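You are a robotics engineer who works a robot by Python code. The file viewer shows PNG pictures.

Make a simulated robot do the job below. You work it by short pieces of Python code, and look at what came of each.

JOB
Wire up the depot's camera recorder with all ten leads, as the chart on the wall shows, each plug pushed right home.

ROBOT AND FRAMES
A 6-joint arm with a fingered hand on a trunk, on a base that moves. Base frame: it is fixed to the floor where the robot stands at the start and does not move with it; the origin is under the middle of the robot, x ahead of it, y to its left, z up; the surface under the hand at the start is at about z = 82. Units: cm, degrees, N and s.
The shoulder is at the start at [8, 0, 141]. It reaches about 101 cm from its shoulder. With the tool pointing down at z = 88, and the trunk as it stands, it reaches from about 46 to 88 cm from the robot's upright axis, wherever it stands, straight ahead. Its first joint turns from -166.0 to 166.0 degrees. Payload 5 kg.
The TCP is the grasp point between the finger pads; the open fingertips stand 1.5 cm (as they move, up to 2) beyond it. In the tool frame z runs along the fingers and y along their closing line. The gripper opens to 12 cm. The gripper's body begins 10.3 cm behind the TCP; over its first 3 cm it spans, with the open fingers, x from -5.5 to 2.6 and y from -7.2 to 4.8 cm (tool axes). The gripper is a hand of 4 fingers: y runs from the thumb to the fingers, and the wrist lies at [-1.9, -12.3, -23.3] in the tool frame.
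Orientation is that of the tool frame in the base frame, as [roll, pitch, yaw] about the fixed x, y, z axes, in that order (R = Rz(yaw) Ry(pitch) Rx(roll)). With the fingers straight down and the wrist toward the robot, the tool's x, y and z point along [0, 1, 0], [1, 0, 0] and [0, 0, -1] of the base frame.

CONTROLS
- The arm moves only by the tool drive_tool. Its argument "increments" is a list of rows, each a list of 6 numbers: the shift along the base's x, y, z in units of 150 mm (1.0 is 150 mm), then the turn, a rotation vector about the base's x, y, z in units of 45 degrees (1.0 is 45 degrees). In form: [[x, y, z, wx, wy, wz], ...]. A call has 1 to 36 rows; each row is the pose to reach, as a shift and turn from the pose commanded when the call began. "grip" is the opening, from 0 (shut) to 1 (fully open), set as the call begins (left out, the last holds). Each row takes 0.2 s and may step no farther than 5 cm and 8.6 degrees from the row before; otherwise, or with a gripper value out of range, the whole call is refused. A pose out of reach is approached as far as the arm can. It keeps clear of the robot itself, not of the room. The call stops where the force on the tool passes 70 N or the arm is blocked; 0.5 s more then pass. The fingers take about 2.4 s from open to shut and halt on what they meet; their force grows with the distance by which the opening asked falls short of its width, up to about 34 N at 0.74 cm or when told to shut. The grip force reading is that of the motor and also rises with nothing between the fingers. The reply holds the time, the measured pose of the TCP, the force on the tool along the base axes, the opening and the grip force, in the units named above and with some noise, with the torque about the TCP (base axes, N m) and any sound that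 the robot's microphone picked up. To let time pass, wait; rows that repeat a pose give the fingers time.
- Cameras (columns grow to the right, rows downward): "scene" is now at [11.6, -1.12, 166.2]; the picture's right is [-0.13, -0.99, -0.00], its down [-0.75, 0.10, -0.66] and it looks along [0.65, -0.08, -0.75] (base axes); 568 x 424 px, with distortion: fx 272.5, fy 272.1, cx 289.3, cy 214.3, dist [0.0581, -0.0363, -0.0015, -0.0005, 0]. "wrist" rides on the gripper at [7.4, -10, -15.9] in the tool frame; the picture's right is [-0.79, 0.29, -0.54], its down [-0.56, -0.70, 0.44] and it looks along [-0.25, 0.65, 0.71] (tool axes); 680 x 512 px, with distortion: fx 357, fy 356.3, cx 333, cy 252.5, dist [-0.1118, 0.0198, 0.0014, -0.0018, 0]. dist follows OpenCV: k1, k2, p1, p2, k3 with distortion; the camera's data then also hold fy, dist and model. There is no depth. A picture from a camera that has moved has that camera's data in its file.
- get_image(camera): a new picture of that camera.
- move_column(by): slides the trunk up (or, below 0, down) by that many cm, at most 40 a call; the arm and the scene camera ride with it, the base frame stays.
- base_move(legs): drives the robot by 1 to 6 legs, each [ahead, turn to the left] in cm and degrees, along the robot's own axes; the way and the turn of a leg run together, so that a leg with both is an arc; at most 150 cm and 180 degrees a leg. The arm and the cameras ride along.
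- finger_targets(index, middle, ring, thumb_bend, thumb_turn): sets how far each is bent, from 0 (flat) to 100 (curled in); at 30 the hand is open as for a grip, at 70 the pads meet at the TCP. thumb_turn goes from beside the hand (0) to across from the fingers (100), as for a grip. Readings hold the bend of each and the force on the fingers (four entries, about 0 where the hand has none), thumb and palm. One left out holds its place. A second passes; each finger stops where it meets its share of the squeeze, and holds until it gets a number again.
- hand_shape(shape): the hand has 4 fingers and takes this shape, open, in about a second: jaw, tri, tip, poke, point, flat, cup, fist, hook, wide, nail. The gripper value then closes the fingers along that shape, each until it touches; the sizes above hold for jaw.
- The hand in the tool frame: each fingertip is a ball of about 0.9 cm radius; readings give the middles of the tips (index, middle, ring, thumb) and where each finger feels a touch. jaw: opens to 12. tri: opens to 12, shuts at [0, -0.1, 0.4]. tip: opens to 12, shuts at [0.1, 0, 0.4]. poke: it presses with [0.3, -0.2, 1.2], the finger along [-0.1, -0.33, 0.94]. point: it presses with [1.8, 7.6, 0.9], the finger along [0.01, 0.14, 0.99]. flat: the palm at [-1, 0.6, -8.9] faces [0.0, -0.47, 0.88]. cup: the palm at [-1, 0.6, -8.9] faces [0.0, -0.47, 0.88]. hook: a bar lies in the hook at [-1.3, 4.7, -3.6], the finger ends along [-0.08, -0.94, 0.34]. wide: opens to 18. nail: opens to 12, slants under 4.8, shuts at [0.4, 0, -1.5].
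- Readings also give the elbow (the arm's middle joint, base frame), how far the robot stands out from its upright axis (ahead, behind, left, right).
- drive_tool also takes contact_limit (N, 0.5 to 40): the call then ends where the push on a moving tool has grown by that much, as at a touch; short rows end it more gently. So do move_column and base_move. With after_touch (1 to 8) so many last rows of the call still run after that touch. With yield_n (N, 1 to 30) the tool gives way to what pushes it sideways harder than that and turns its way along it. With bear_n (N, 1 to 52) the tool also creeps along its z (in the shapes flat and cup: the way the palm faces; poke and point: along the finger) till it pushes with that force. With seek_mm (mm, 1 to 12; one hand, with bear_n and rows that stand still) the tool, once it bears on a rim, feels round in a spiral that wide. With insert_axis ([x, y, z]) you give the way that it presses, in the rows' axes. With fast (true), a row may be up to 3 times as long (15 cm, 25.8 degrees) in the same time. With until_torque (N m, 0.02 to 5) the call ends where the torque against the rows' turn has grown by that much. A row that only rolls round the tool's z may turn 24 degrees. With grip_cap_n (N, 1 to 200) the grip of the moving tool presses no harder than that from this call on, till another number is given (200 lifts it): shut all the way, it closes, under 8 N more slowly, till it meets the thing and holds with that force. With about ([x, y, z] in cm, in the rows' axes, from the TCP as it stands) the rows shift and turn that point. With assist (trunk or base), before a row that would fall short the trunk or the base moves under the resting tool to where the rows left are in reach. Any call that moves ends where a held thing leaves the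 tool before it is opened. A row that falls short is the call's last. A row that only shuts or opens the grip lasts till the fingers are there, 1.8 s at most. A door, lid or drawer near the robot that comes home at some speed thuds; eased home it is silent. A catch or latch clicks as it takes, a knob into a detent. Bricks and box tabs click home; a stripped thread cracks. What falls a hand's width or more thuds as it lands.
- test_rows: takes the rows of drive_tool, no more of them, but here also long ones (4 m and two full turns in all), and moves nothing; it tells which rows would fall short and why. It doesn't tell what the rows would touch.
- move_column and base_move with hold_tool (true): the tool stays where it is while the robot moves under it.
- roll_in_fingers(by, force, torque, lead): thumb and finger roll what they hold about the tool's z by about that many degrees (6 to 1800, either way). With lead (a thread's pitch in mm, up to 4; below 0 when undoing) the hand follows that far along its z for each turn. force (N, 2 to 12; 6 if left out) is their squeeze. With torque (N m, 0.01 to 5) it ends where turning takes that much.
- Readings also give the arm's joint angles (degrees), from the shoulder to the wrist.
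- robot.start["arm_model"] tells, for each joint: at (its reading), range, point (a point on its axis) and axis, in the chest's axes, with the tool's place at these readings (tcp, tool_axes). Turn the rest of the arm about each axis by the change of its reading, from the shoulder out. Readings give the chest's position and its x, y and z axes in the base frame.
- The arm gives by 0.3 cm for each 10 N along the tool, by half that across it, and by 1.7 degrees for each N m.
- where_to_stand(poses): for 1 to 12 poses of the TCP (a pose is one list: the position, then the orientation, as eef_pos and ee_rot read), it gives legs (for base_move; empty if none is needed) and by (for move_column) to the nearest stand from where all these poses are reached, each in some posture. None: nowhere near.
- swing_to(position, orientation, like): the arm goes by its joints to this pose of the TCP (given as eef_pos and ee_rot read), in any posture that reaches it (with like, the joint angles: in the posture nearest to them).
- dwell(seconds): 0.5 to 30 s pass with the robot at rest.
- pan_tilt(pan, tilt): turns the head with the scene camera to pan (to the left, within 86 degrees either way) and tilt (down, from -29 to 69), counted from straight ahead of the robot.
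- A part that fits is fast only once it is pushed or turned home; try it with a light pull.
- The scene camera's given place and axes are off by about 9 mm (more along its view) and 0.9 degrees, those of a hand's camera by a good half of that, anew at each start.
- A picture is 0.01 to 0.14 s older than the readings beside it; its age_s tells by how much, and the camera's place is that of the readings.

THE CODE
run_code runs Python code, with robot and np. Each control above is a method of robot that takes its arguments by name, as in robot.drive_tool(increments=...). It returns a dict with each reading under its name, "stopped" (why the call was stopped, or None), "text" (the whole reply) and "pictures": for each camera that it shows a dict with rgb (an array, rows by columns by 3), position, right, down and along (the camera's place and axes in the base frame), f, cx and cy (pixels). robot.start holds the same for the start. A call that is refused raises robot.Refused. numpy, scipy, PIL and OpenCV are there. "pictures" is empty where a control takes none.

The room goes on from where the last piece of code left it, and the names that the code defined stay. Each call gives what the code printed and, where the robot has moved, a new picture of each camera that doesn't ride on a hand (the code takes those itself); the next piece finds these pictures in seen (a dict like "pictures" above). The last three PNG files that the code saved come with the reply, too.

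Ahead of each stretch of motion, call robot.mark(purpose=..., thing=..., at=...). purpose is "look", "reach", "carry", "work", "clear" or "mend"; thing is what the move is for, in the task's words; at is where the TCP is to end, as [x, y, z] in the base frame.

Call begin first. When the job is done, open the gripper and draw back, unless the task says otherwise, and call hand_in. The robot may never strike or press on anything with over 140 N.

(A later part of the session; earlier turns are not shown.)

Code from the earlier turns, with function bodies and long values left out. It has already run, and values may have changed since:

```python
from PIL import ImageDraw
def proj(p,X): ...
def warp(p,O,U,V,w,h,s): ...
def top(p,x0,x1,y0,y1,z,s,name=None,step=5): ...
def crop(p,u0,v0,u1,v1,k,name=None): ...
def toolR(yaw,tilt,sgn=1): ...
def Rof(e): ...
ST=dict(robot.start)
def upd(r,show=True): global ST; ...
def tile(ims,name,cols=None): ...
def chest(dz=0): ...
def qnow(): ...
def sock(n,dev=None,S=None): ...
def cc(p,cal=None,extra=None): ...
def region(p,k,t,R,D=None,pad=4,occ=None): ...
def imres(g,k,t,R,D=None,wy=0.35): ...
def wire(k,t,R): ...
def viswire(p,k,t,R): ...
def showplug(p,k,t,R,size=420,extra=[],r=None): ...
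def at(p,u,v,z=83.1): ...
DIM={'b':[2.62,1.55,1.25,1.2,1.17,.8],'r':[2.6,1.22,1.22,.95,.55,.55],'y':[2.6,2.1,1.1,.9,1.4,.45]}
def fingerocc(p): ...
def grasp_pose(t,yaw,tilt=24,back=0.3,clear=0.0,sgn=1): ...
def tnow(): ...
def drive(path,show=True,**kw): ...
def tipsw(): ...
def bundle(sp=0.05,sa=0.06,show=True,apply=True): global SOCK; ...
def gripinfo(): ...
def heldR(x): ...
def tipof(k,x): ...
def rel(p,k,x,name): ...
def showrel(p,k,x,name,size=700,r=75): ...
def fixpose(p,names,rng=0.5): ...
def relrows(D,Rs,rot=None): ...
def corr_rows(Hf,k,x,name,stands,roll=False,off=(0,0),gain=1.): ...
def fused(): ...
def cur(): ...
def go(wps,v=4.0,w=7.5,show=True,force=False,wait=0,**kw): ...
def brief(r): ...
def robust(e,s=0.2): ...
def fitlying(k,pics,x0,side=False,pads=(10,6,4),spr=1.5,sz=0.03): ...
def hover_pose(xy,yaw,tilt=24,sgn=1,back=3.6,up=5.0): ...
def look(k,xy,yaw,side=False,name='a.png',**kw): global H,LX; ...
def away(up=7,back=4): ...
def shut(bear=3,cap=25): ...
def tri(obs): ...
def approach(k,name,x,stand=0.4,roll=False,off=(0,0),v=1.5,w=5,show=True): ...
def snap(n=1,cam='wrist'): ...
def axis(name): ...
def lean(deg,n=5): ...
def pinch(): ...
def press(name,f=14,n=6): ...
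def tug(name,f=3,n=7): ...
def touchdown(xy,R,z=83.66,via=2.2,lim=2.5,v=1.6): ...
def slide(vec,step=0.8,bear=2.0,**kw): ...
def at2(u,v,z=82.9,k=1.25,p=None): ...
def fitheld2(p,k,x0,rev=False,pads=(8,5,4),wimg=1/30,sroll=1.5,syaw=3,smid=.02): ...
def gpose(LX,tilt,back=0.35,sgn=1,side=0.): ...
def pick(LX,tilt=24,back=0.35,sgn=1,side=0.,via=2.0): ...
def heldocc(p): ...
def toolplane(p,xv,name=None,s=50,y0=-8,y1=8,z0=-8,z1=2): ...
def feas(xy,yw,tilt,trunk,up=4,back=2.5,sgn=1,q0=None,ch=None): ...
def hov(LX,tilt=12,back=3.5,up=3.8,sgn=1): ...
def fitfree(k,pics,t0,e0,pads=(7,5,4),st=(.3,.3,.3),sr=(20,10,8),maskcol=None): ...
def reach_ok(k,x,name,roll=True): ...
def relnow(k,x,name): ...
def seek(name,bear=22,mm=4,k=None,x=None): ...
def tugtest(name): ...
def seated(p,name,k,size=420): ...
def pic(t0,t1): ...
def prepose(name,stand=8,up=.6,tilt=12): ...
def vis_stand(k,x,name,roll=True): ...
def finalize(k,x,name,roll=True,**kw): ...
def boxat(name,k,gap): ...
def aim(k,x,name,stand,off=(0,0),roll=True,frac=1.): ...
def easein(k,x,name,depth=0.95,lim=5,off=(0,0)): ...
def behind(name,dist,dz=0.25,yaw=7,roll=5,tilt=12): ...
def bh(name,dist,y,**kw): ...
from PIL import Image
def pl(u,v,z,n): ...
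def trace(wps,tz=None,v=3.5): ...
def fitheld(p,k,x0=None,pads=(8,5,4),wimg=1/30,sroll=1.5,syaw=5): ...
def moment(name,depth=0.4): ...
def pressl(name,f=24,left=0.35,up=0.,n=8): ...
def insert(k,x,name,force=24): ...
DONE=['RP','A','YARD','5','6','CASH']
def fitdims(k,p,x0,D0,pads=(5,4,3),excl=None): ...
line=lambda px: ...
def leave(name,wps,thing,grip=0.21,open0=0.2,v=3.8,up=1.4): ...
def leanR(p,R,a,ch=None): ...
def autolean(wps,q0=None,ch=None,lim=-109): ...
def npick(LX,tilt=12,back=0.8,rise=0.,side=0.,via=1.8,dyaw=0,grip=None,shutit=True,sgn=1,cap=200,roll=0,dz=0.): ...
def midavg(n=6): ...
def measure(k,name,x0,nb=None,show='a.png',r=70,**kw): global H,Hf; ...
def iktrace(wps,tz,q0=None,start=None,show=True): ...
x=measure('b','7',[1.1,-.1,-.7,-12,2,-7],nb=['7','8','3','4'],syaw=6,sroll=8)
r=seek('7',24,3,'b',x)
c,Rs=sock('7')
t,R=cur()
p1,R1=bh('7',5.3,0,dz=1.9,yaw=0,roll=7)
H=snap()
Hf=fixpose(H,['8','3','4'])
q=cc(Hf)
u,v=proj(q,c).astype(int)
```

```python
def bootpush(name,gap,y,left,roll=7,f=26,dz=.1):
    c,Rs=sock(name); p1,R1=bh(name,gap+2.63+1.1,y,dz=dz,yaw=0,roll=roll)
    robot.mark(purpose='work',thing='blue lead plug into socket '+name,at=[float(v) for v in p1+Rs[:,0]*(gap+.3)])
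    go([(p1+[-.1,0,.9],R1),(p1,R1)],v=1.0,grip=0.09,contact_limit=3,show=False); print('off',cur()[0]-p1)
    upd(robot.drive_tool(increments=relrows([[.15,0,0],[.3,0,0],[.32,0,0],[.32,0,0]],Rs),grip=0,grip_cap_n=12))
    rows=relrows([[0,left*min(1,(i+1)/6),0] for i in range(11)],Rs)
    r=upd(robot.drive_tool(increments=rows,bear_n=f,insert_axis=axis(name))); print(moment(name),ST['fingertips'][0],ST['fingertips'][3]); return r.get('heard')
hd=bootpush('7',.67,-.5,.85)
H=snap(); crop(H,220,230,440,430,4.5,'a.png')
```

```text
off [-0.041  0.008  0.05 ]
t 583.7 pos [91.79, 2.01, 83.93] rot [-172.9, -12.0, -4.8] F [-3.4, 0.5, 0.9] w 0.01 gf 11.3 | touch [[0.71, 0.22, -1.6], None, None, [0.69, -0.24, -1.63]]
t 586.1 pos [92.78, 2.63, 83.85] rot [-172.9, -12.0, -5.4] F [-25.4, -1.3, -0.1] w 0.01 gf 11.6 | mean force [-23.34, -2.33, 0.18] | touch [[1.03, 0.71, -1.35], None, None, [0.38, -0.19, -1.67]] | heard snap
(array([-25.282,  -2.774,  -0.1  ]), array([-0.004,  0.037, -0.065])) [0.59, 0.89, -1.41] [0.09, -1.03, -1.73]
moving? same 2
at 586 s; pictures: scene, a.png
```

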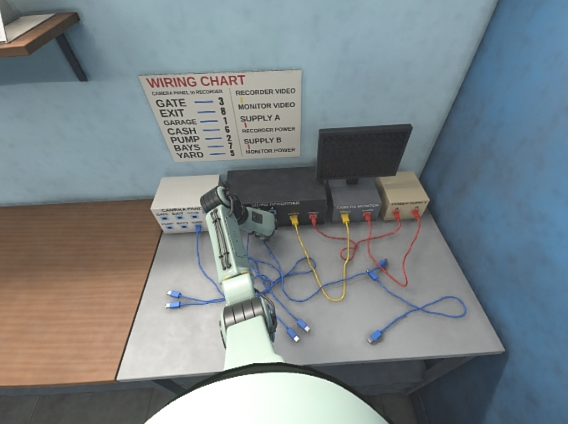

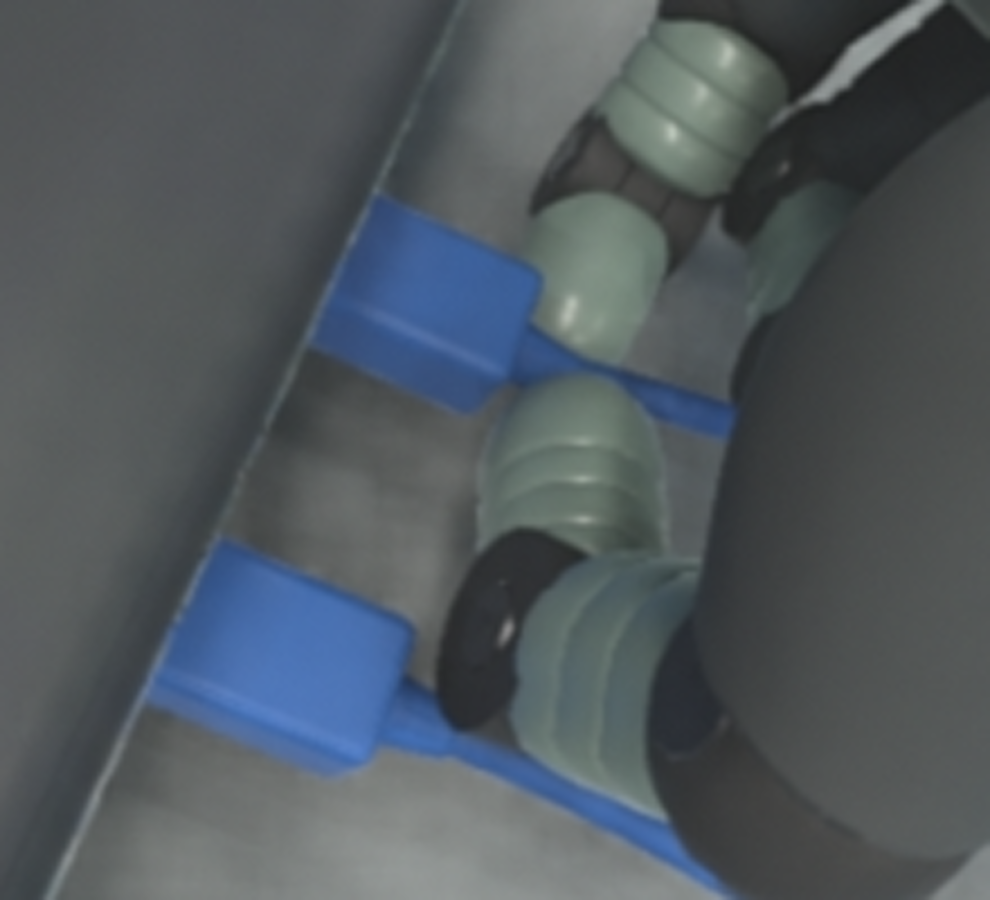

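```python
import inspect
robot.mark(purpose='work',thing='light pull on the plug in socket 7',at=[float(v) for v in cur()[0]])
p0=fused(); Rs=sock('7')[1]
r=upd(robot.drive_tool(increments=relrows([[0,-.1,0],[0,-.2,0]]+[[0,-.25,0]]*9,Rs),bear_n=3,insert_axis=[-v for v in axis('7')]))
print((fused()-p0)@Rs, np.array(ST['wrist_force'])@Rs)
H=snap(); Hf=fixpose(H,['5','6','7','8']); tile([crop(H,0,0,680,512,1.25),seated(Hf,'7','b',640)],'a.png')
```

```text
t 588.5 pos [92.37, 2.56, 83.97] rot [-173.0, -11.9, -4.8] F [2.9, -0.1, -0.7] w 0.01 gf 12.3 | mean force [4.58, -1.3, -0.01] | touch [[0.92, 0.3, -1.49], None, None, [0.72, -0.31, -1.54]]
[-0.439 -0.118  0.117] [ 2.901  0.069 -0.7  ]
fix [] [0. 0. 0. 0. 0. 0.] cam-eef [-0.048 -0.069  0.053]
7 gap 0.13 [ 0.011 -0.007 -1.37  -0.961  2.057]
at 589 s; pictures: scene, a.png
```

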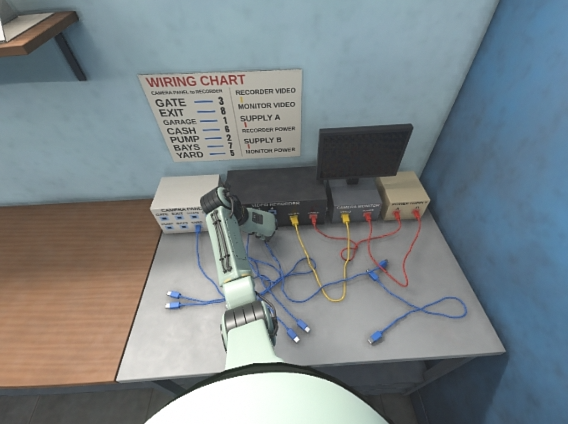

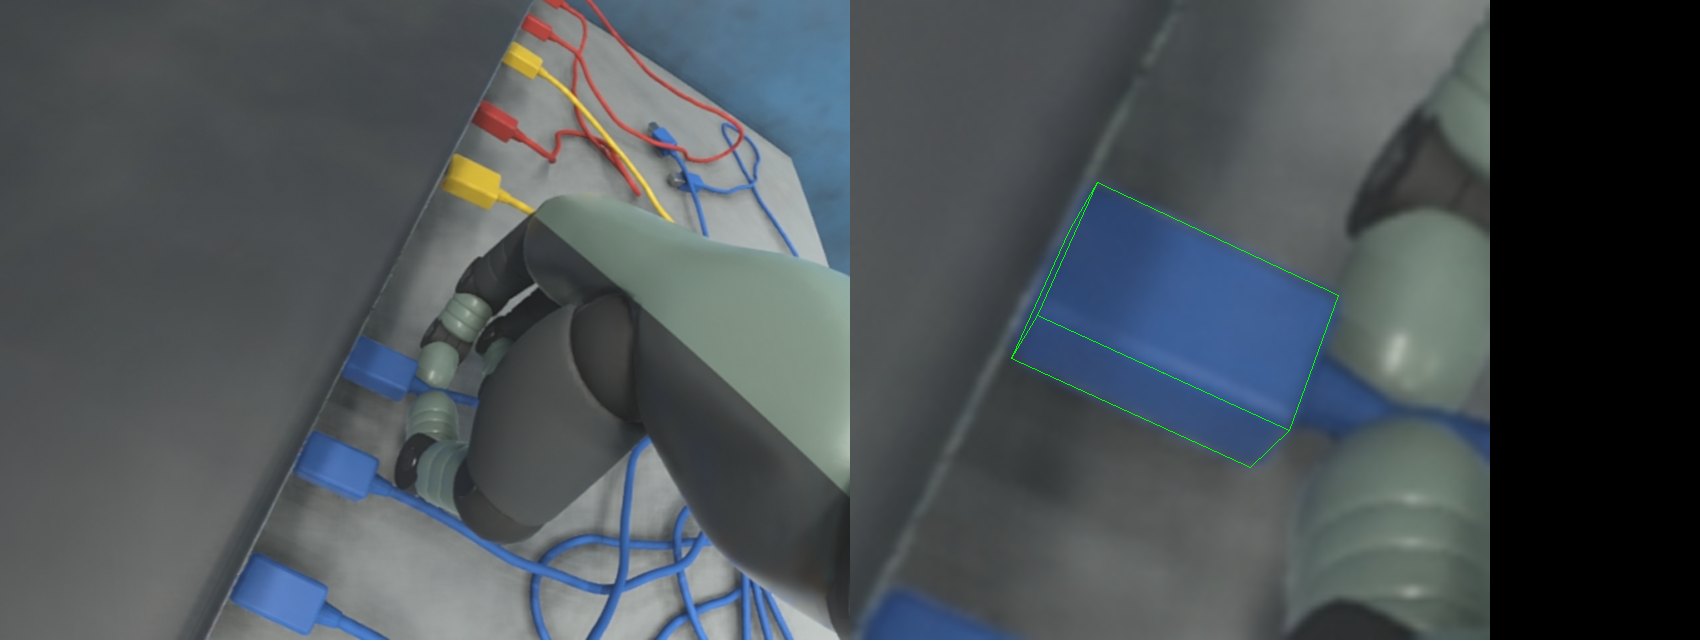

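```python
DONE.append('7'); DRES=[0,0,0]
S=snap(4,'scene')
top(cc(S),48,100,-62,2,82.5,14,'a.png')
top(cc(Hf),60,95,-55,-15,82.6,24,'b.png')
```

```text
at 589 s; pictures: a.png, b.png
```

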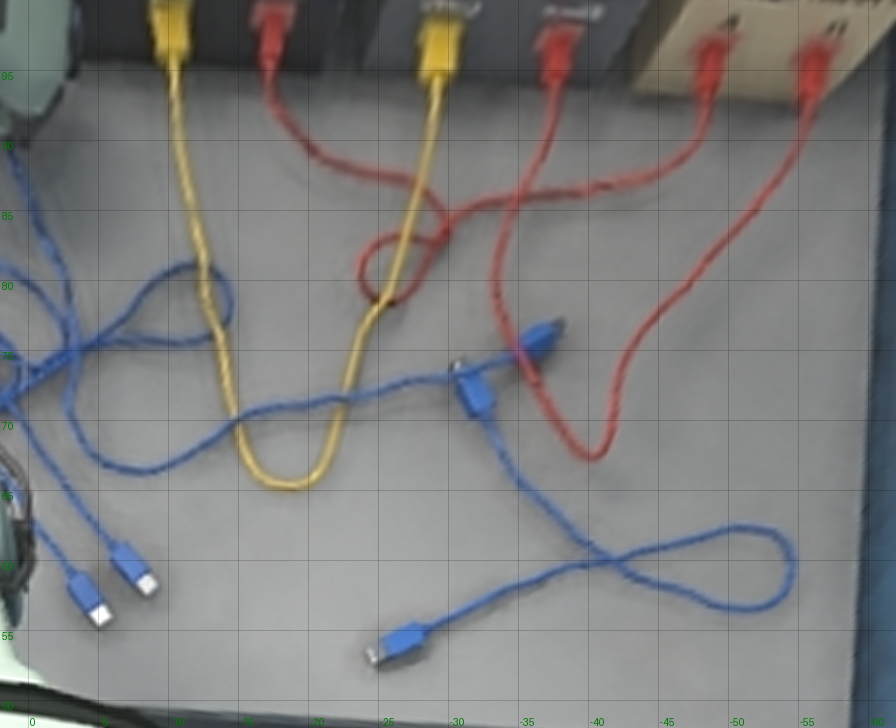

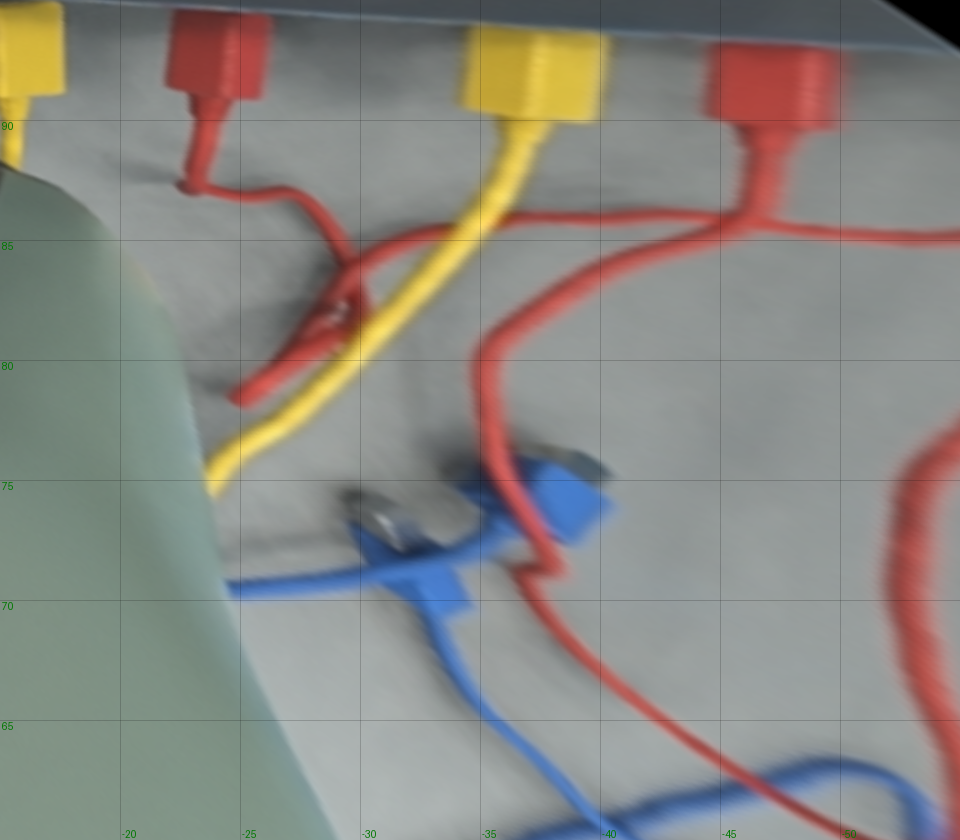

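```python
L0=[75.7,-36,-62]
print(chest(),qnow())
t,R=cur()
hp,hR=hov(L0,12,back=5,up=4.3)
wps=[(t+[-3,0,4.5],R),([83,-14,90],toolR(-30,12)),(hp,hR),gpose(np.array(L0),12,3.5),gpose(np.array(L0),12,0.8),gpose(np.array(L0),12,7)]
for tz in (136,139,141): iktrace(wps,tz)
```

```text
[ 20.99    0.05  135.89   -0.212] [ -12.5   31.5   72.7  -32.6 -100.5  103.2]
136 [89.3  2.5 88.5] [ -13.   29.   85.  -34. -109.   98.] 0.01 elbow [ 51.   5. 102.]
136 [ 83. -14.  90.] [  -0.   27.   88.  -43. -115.  104.] 1.91 elbow [ 51.   0. 101.]
136 [ 73.2 -31.2  85.9] [  20.   27.   81.  -40. -115.  118.] 2.97 elbow [ 50.  -8. 102.]
136 [ 74.1 -32.9  81.6] [  22.   28.   71.  -38. -113.  123.] 0.00 elbow [ 50.  -8. 102.]
136 [ 75.3 -35.2  81.6] [  23.   32.   66.  -38. -110.  123.] 0.00 elbow [ 52. -10. 103.]
136 [ 72.4 -29.8  81.6] [  19.   24.   78.  -38. -115.  123.] 0.84 elbow [ 48.  -7. 100.]
139 [89.3  2.5 88.5] [ -13.   27.   82.  -33. -105.  101.] 0.00 elbow [ 51.   5. 105.]
139 [ 83. -14.  90.] [  -0.   26.   85.  -42. -115.  107.] 0.00 elbow [ 50.   0. 104.]
139 [ 73.2 -31.2  85.9] [  20.   26.   77.  -39. -115.  122.] 0.85 elbow [ 49.  -8. 104.]
139 [ 74.1 -32.9  81.6] [  22.   28.   67.  -37. -109.  126.] 0.00 elbow [ 50.  -8. 105.]
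139 [ 75.3 -35.2  81.6] [  23.   32.   60.  -37. -106.  126.] 0.00 elbow [ 52. -10. 107.]
139 [ 72.4 -29.8  81.6] [  19.   24.   74.  -37. -113.  127.] 0.00 elbow [ 48.  -7. 103.]
141 [89.3  2.5 88.5] [ -13.   27.   79.  -33. -103.  103.] 0.00 elbow [ 50.   5. 106.]
141 [ 83. -14.  90.] [  -0.   25.   83.  -41. -113.  109.] 0.00 elbow [ 50.   0. 106.]
141 [ 73.2 -31.2  85.9] [  20.   26.   74.  -38. -114.  124.] 0.00 elbow [ 49.  -7. 106.]
141 [ 74.1 -32.9  81.6] [  22.   28.   63.  -36. -106.  128.] 0.00 elbow [ 50.  -8. 107.]
141 [ 75.3 -35.2  81.6] [  23.   32.   56.  -36. -103.  129.] 0.00 elbow [ 52. -10. 109.]
141 [ 72.4 -29.8  81.6] [  19.   24.   70.  -36. -110.  129.] 0.00 elbow [ 48.  -7. 105.]
at 589 s; pictures: none, as the robot has not moved
```

```python
t,R=cur(); Rs=sock('7')[1]
robot.mark(purpose='clear',thing='plug in socket 7',at=[float(v) for v in t+Rs@[-1,0,1.4]+[0,0,5]])
upd(robot.drive_tool(increments=[[0]*6]*2,grip=0.12))
go([(t+Rs@[-1.0,0,1.4],R)],v=1.5,show=False)
upd(robot.move_column(by=5))
robot.mark(purpose='reach',thing='blue lead, second plug (for BAYS)',at=[float(v) for v in hp])
go([([83,-14,90.5],toolR(-30,12)),(hp,hR)],v=3.8,grip=0.27)
LX=look('b',L0[:2],L0[2],spr=8,sz=.2); Hf=fixpose(H,[]); top(cc(Hf),66,86,-46,-22,83.2,36,'b.png',step=2)
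```

```text
t 589.8 pos [92.25, 2.55, 83.96] rot [-173.0, -12.0, -4.7] F [-0.2, -1.0, -0.5] w 1.37 gf 0.2 | mean force [0.77, -0.13, -0.59]
t 591.7 pos [91.31, 2.6, 90.46] rot [-173.0, -12.0, -4.7] F [0.2, -0.8, 0.0] w 1.37 gf 0.1
check: n 12 err 0.37 elbow zmin 105.5 jump 4 qmin [ -12.   24.   75.  -41. -115.  102.] qmax [  20.   29.   84.  -34. -105.  124.] end [  20.   26.   75.  -38. -114.  124.]
Traceback (most recent call last):
  File "code188", line 7, in <module>
    go([([83,-14,90.5],toolR(-30,12)),(hp,hR)],v=3.8,grip=0.27)
    ~~^^^^^^^^^^^^^^^^^^^^^^^^^^^^^^^^^^^^^^^^^^^^^^^^^^^^^^^^^
  File "code21", line 6, in go
    if not force: assert e<0.3 and ez>91 and j<45,('path bad',e,ez,j)
                         ^^^^^^^^^^^^^^^^^^^^^^^^
AssertionError: ('path bad', np.float64(0.3659545815152111), np.float64(105.50312459049832), np.float64(3.671042672853938))
at 592 s; pictures: scene
```

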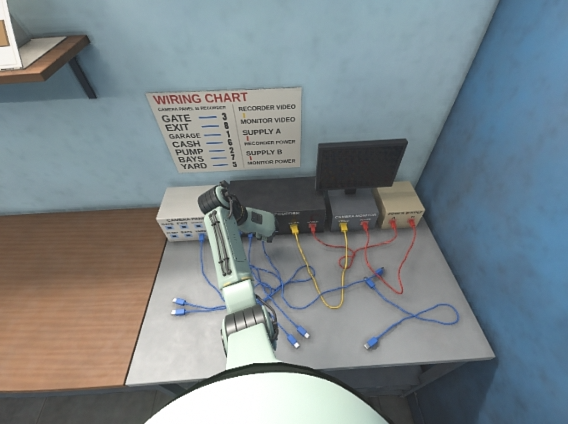

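```python
go([([83,-15,88.8],toolR(-30,12)),(hp,hR)],v=3.8,grip=0.27)
LX=look('b',L0[:2],L0[2],spr=8,sz=.2); Hf=fixpose(H,[]); top(cc(Hf),66,86,-46,-22,83.2,36,'b.png',step=2)
```

```text
check: n 12 err 0.00 elbow zmin 105.5 jump 4 qmin [ -12.   24.   75.  -40. -114.  102.] qmax [  20.   29.   81.  -34. -104.  124.] end [  20.   26.   75.  -38. -114.  124.]
t 594.6 pos [73.24, -31.02, 85.79] rot [-179.3, -11.8, -62.2] F [0.4, 0.2, 0.7] w 3.16 gf 0.0
fix [] [0. 0. 0. 0. 0. 0.] cam-eef [-0.134 -0.146  0.079]
lying [ 75.243 -35.666 -56.031   0.157   3.131  -9.546] rms 3.0
fix [] [0. 0. 0. 0. 0. 0.] cam-eef [-0.134 -0.146  0.079]
at 595 s; pictures: scene, a.png, b.png
```

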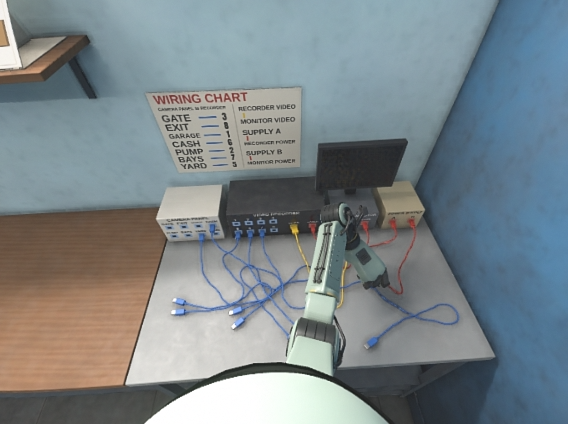

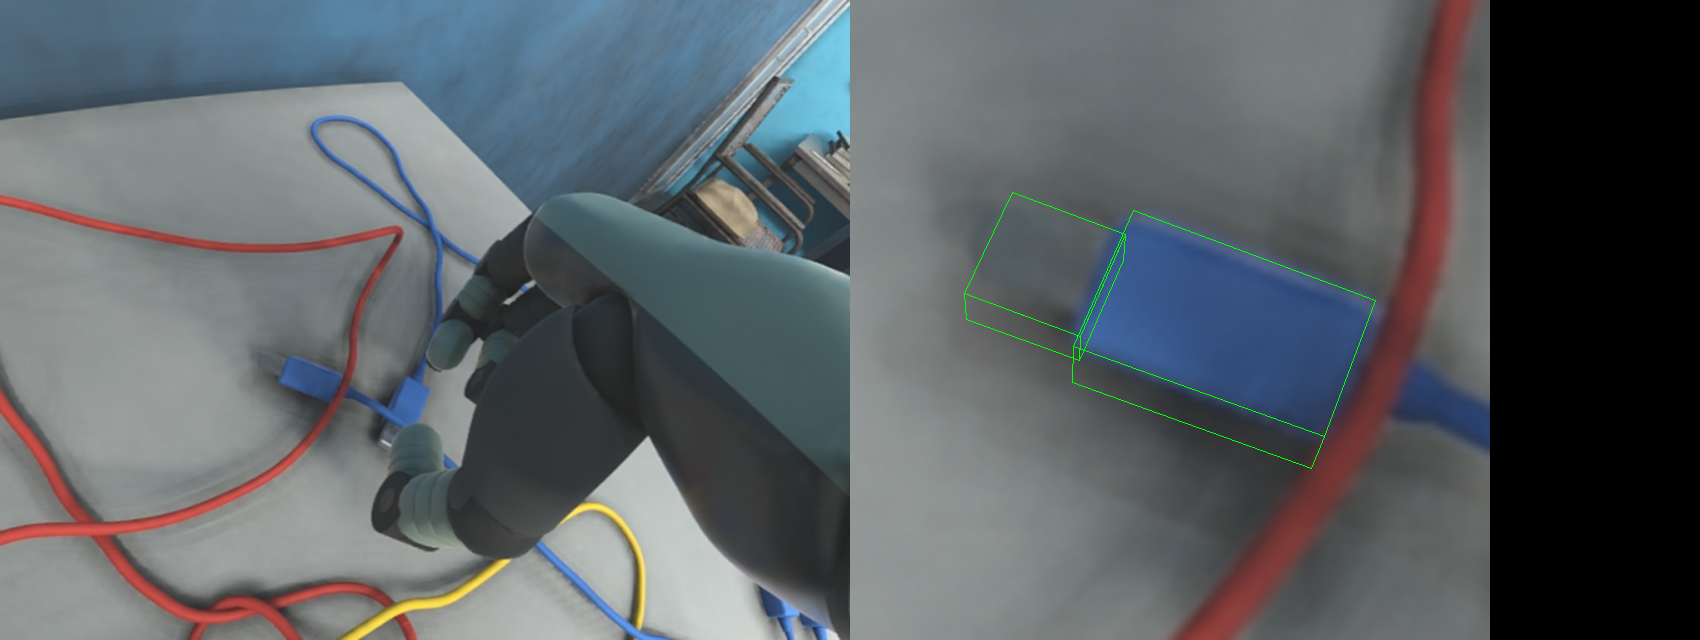

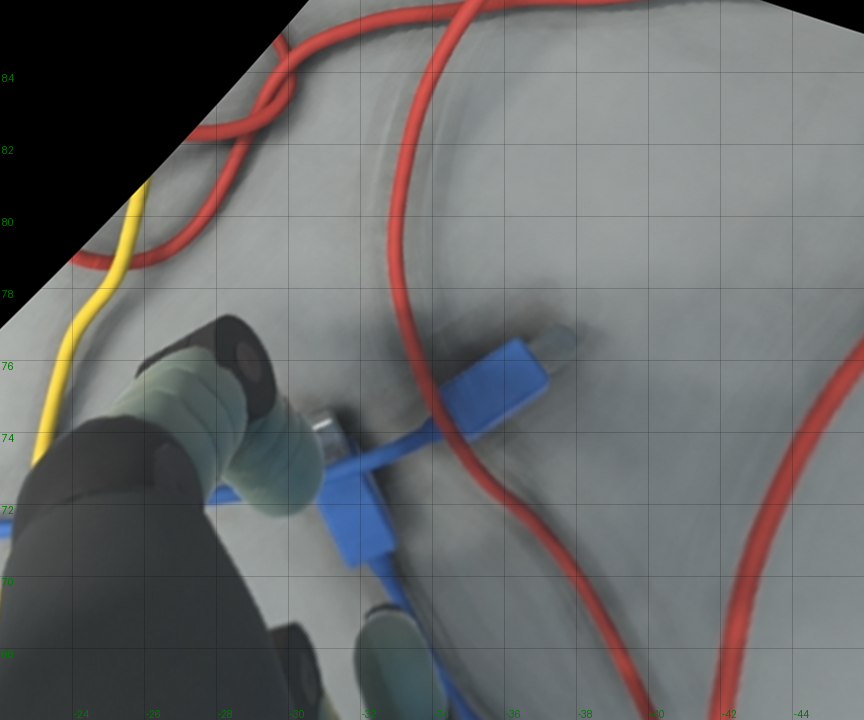

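```python
print(DIM)
H1=Hf
crop(H1,240,320,460,470,6,'b.png')
```

```text
{'b': [2.63, 1.54, 1.24, 1.22, 1.17, 0.8], 'r': [2.6, 1.22, 1.22, 0.95, 0.55, 0.55], 'y': [2.96, 2.03, 0.92, 0.88, 1.36, 0.46]}
at 595 s; pictures: b.png
```

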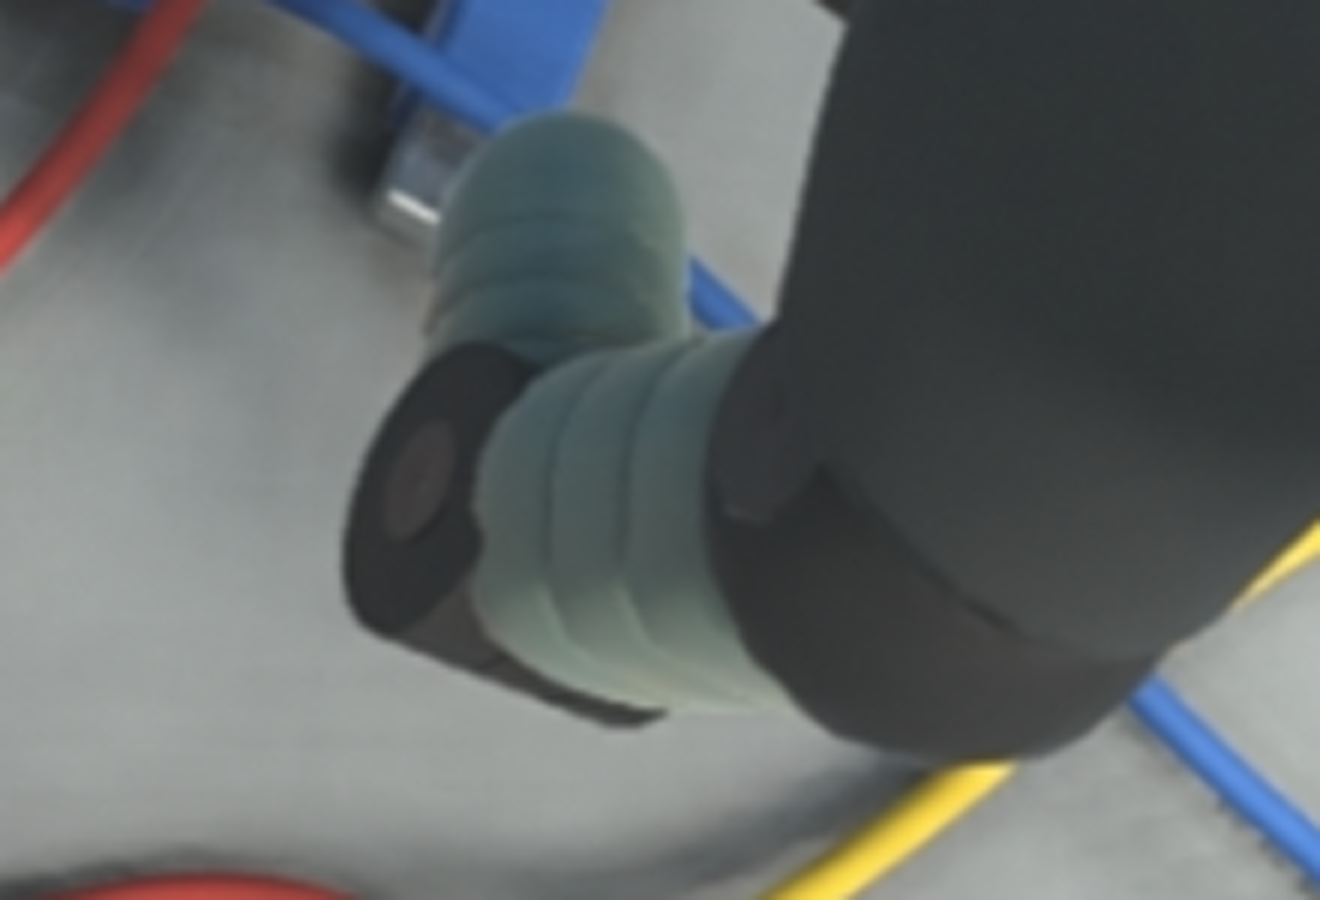

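```python
crop(H1,190,255,350,375,7,'b.png')
ims=[]
for r0 in (-70,-45,-20,20,50):
    x,(t,R),c=fitfree('b',[H1],[75.25,-35.65,83.0],[r0,8,-56],st=(.5,.5,.15),sr=(30,10,10),maskcol='r'); print(r0,x,c)
    ims.append(showplug(H1,'b',t,R,360))
tile(ims,'a.png')
```

```text
-70 [  75.189  -35.771   83.011 -107.21     3.616  -56.499] 1.9948465643678848
-45 [ 75.089 -35.803  82.973 -29.955   3.51  -56.751] 1.9860334115451441
-20 [ 75.241 -35.657  82.95  -13.56    9.862 -59.937] 1.9950969931297908
20 [ 75.257 -35.648  82.96  -12.324   9.56  -59.743] 1.9931311823968534
50 [ 75.131 -35.778  83.009  51.187   5.861 -58.299] 1.9480941484819212
at 595 s; pictures: b.png, a.png
```

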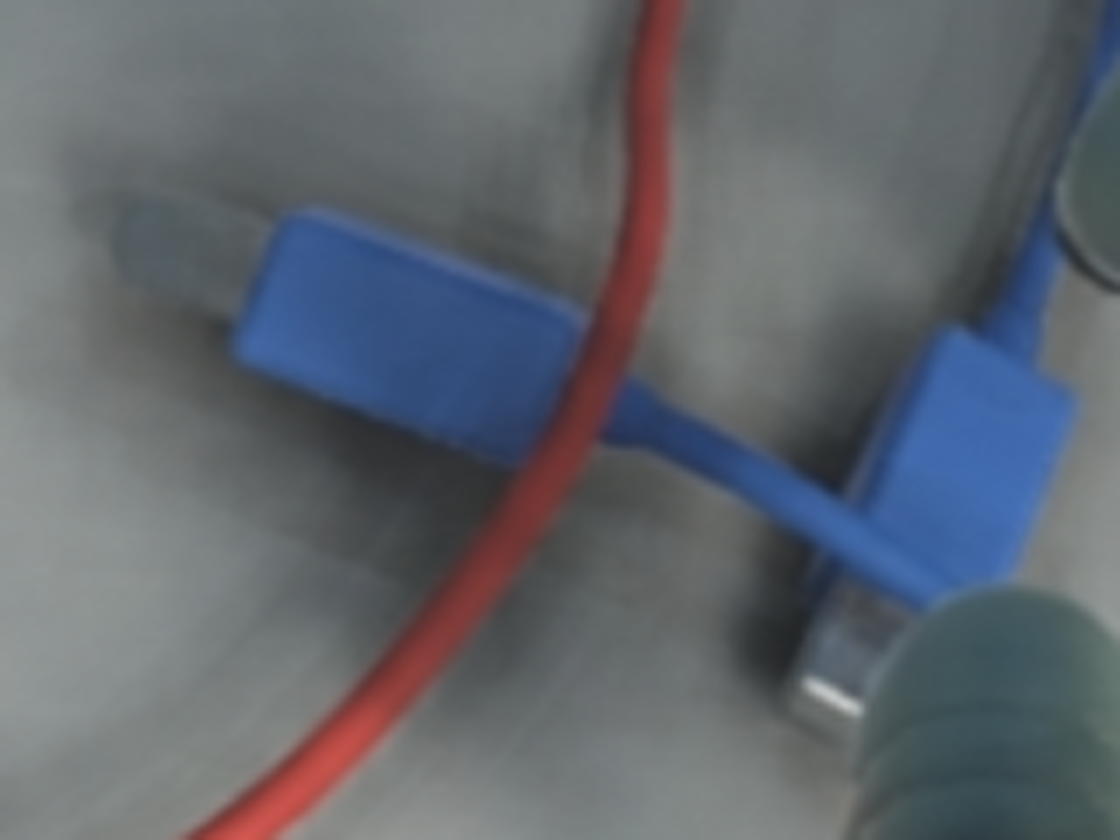

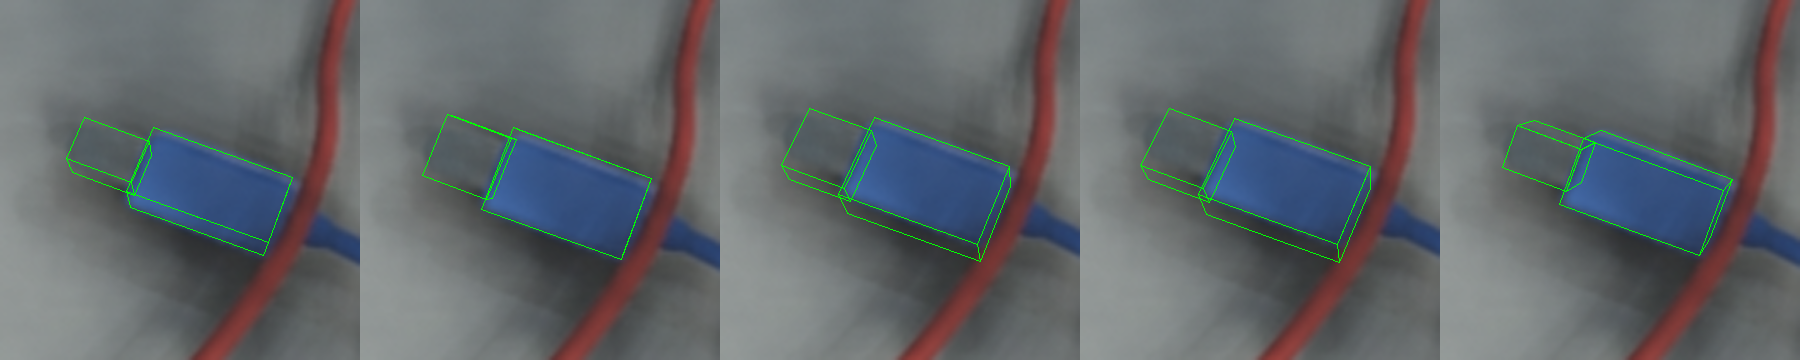

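```python
H=snap(8); H1=fixpose(H,[]); q=cc(H1)
t=np.array([75.1,-35.8,82.98]); v=t-q['position']; v/=np.linalg.norm(v); d=Rof([0,5,-57])[:,0]; U=-(d-v*(d@v)); U/=np.linalg.norm(U); V=np.cross(v,U)
print('view in cross-section',np.degrees(np.arctan2(*( -(Rof([0,5,-57]).T@v)[1:]))))
im=warp(q,t-3.5*U-2*V,U,V,7,4,150)
a=np.array(im,float); g=a.mean(2); lo,hi=np.percentile(g[:,:400],[2,98]); b=np.clip((a-lo+10)/(hi-lo+20)*255,0,255).astype(np.uint8)
I=Image.fromarray(np.vstack([np.array(im),b])); dd=ImageDraw.Draw(I)
for k in np.arange(-1,1.01,.25): 
    for o in (0,600): dd.line([(0,o+300+k*150),(25,o+300+k*150)],fill=(0,255,0))
I.save('a.png')
import matplotlib; matplotlib.use('Agg')
```

```text
fix [] [0. 0. 0. 0. 0. 0.] cam-eef [-0.134 -0.146  0.079]
view in cross-section 27.9755723366528
Traceback (most recent call last):
  File "code192", line 10, in <module>
    import matplotlib; matplotlib.use('Agg')
    ^^^^^^^^^^^^^^^^^
ModuleNotFoundError: No module named 'matplotlib'
at 595 s; pictures: a.png
```

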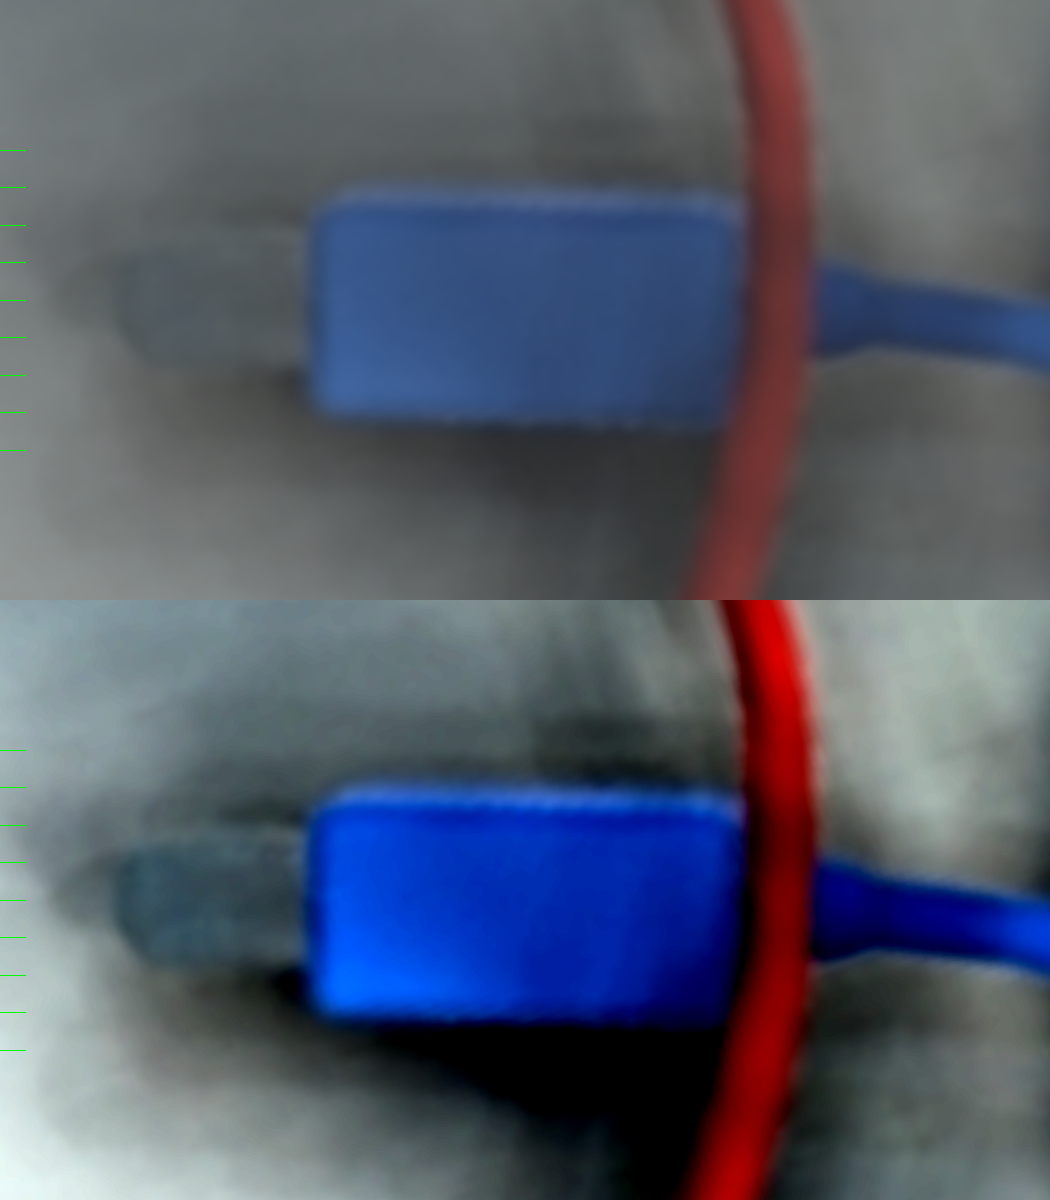

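```python
print(np.array(ST['fingertips']))
for yaw in (-15,-30):
    gp,gR=gpose(np.array([79.3,-33.1,yaw]),12,0)
    print(yaw,gp,(np.array(ST['fingertips'])@gR.T+gp).round(1))
    iktrace([(gp+[0,0,3],gR),(gp,gR),(gp+[-1,-9,3],gR)],141)
```

```text
[[ 0.44  2.43 -1.44]
 [-1.01 -0.53 -5.69]
 [-3.27 -0.83 -6.63]
 [ 0.38 -2.58 -1.6 ]]
-15 [ 79.268 -33.05   81.577] [[ 78.8 -35.4  83.1]
 [ 77.3 -32.   86.9]
 [ 75.1 -31.1  87.4]
 [ 80.  -30.6  83.2]]
141 [ 79.3 -33.1  84.6] [ 22.  19.  83. -35. -86.  84.] 0.00 elbow [ 44.  -6. 104.]
141 [ 79.3 -33.1  81.6] [ 22.  18.  79. -36. -82.  87.] 0.00 elbow [ 44.  -6. 104.]
141 [ 78.3 -42.1  84.6] [ 32.  23.  76. -33. -78.  78.] 0.00 elbow [ 46. -10. 105.]
-30 [ 79.282 -33.043  81.577] [[ 78.2 -35.2  83.1]
 [ 77.7 -31.5  86.9]
 [ 75.7 -30.   87.4]
 [ 80.6 -30.8  83.2]]
141 [ 79.3 -33.   84.6] [ 20.  23.  76. -38. -94.  99.] 0.00 elbow [ 48.  -7. 105.]
141 [ 79.3 -33.   81.6] [ 20.  23.  71. -38. -90. 102.] 0.00 elbow [ 48.  -7. 105.]
141 [ 78.3 -42.   84.6] [ 29.  28.  68. -37. -86.  94.] 0.00 elbow [ 49. -11. 107.]
at 595 s; pictures: none, as the robot has not moved
```

```python
gp,gR=gpose(np.array([79.3,-33.1,-30]),12,0)
robot.mark(purpose='reach',thing='red cord that lies over the blue plug',at=[float(v) for v in gp])
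go([(gp+[-.6,.2,3.0],gR),(gp+[0,0,1.0],gR),(gp+[0,0,.05],gR)],v=2.2,grip=0.21,contact_limit=3)
upd(robot.drive_tool(increments=[[0]*6]*2,grip=0,grip_cap_n=5))
H=snap(); crop(H,0,0,680,512,1.5,'a.png')
```

```text
check: n 7 err 0.00 elbow zmin 104.9 jump 6 qmin [  20.   23.   71.  -39. -112.   99.] qmax [ 20.  26.  78. -38. -90. 121.] end [ 20.  23.  71. -38. -90. 102.]
t 599.0 pos [79.42, -32.92, 81.84] rot [179.7, -12.0, -30.0] F [-0.7, -0.4, 0.4] w 2.52 gf 0.1 | STOP stopped in row 7: the force on the tool changed by as much as was asked; the commanded pos
t 600.9 pos [79.43, -32.92, 81.83] rot [179.7, -12.0, -30.0] F [0.6, 0.2, -0.2] w 0.0 gf 5.3 | mean force [-0.02, 0.02, 0.04]
moving? same 0
at 602 s; pictures: scene, a.png
```

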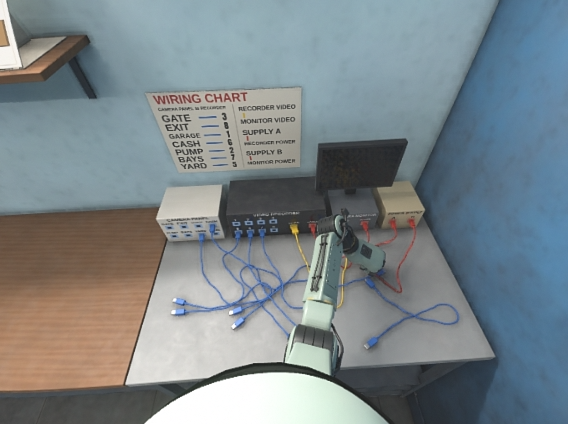

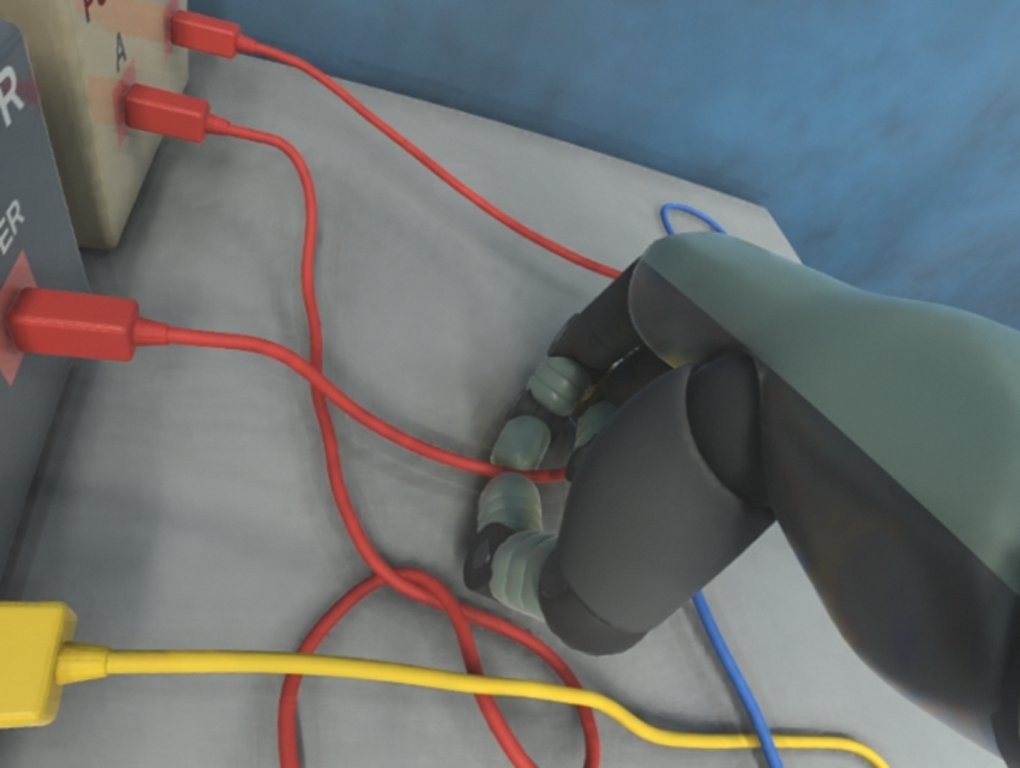

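```python
t,R=cur()
robot.mark(purpose='carry',thing='red cord, over the nose of the blue plug',at=[float(v) for v in t+[-.5,-9,2]])
go([(t+[0,-.3,3.2],R)],v=1.3,show=False)
H=snap(); crop(H,0,0,680,512,1.5,'a.png')
```

```text
at 603 s; pictures: scene, a.png
```

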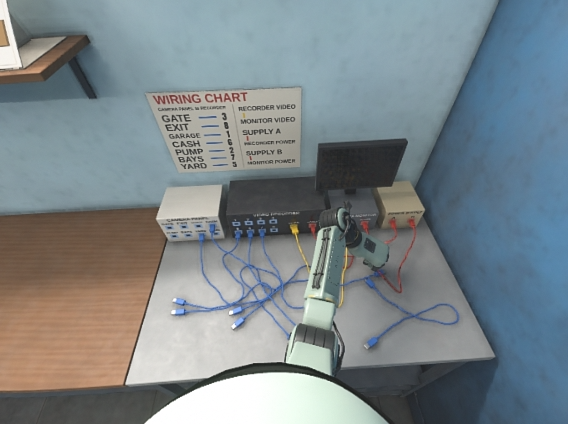

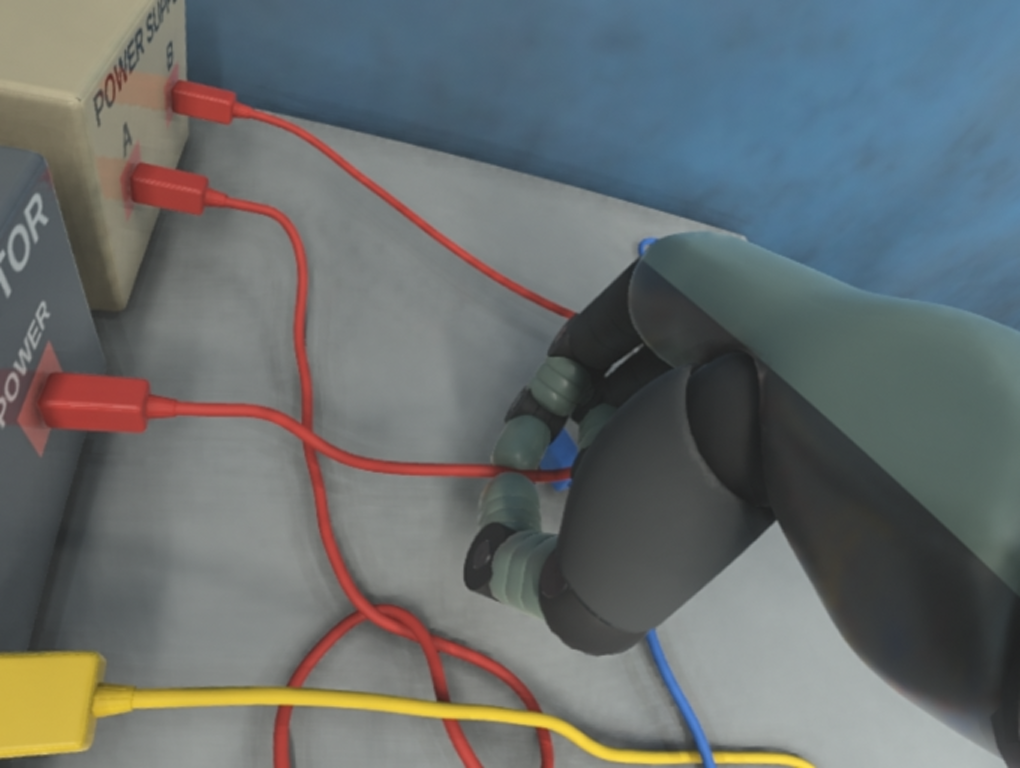

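```python
t,R=cur()
go([([79.2,-38.5,85.0],R),([79.0,-42.3,83.6],R),([79.0,-42.6,82.4],R)],v=2.2,contact_limit=None) if False else go([([79.2,-38.5,85.0],R),([79.0,-42.3,83.6],R),([79.0,-42.6,82.4],R)],v=2.2)
robot.mark(purpose='clear',thing='red cord',at=[79,-42.6,86])
upd(robot.drive_tool(increments=[[0]*6]*2,grip=0.21))
hp,hR=hov([75.2,-35.7,-57],12,back=3.3,up=4.3)
robot.mark(purpose='reach',thing='blue lead, second plug (for BAYS)',at=[float(v) for v in hp])
go([([78.7,-42.2,85.3],R),([76,-37.5,86.3],toolR(-45,12)),(hp,hR)],v=3)
LX=look('b',[75.2,-35.7],-57,spr=8,sz=.2); H1=Hf=fixpose(H,[]); top(cc(Hf),66,86,-46,-22,83.0,36,'b.png',step=2)
```

```text
check: n 6 err 0.00 elbow zmin 105.5 jump 4 qmin [ 22.  24.  62. -39. -93.  95.] qmax [ 29.  30.  75. -38. -82.  98.] end [ 29.  30.  62. -38. -82.  97.]
t 604.6 pos [79.45, -42.44, 82.52] rot [179.5, -12.1, -29.6] F [8.4, 5.3, 1.9] w 0.0 gf 5.0
t 607.3 pos [79.63, -42.61, 82.85] rot [179.4, -12.3, -29.4] F [0.2, -0.4, 0.1] w 2.58 gf 0.0 | mean force [1.21, 0.55, 0.07]
check: n 6 err 0.00 elbow zmin 105.6 jump 7 qmin [  21.   25.   64.  -39. -111.   95.] qmax [ 29.  30.  76. -38. -84. 118.] end [  21.   25.   76.  -39. -111.  118.]
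t 609.0 pos [72.57, -32.72, 85.21] rot [-179.7, -11.8, -57.3] F [-0.1, -0.8, 0.8] w 2.58 gf 0.0
moving? same 1
fix [] [0. 0. 0. 0. 0. 0.] cam-eef [-0.149 -0.047  0.236]
lying [ 74.832 -35.923 -74.502  -0.003   6.895  -4.524] rms 1.8
fix [] [0. 0. 0. 0. 0. 0.] cam-eef [-0.149 -0.047  0.236]
at 609 s; pictures: scene, a.png, b.png
```

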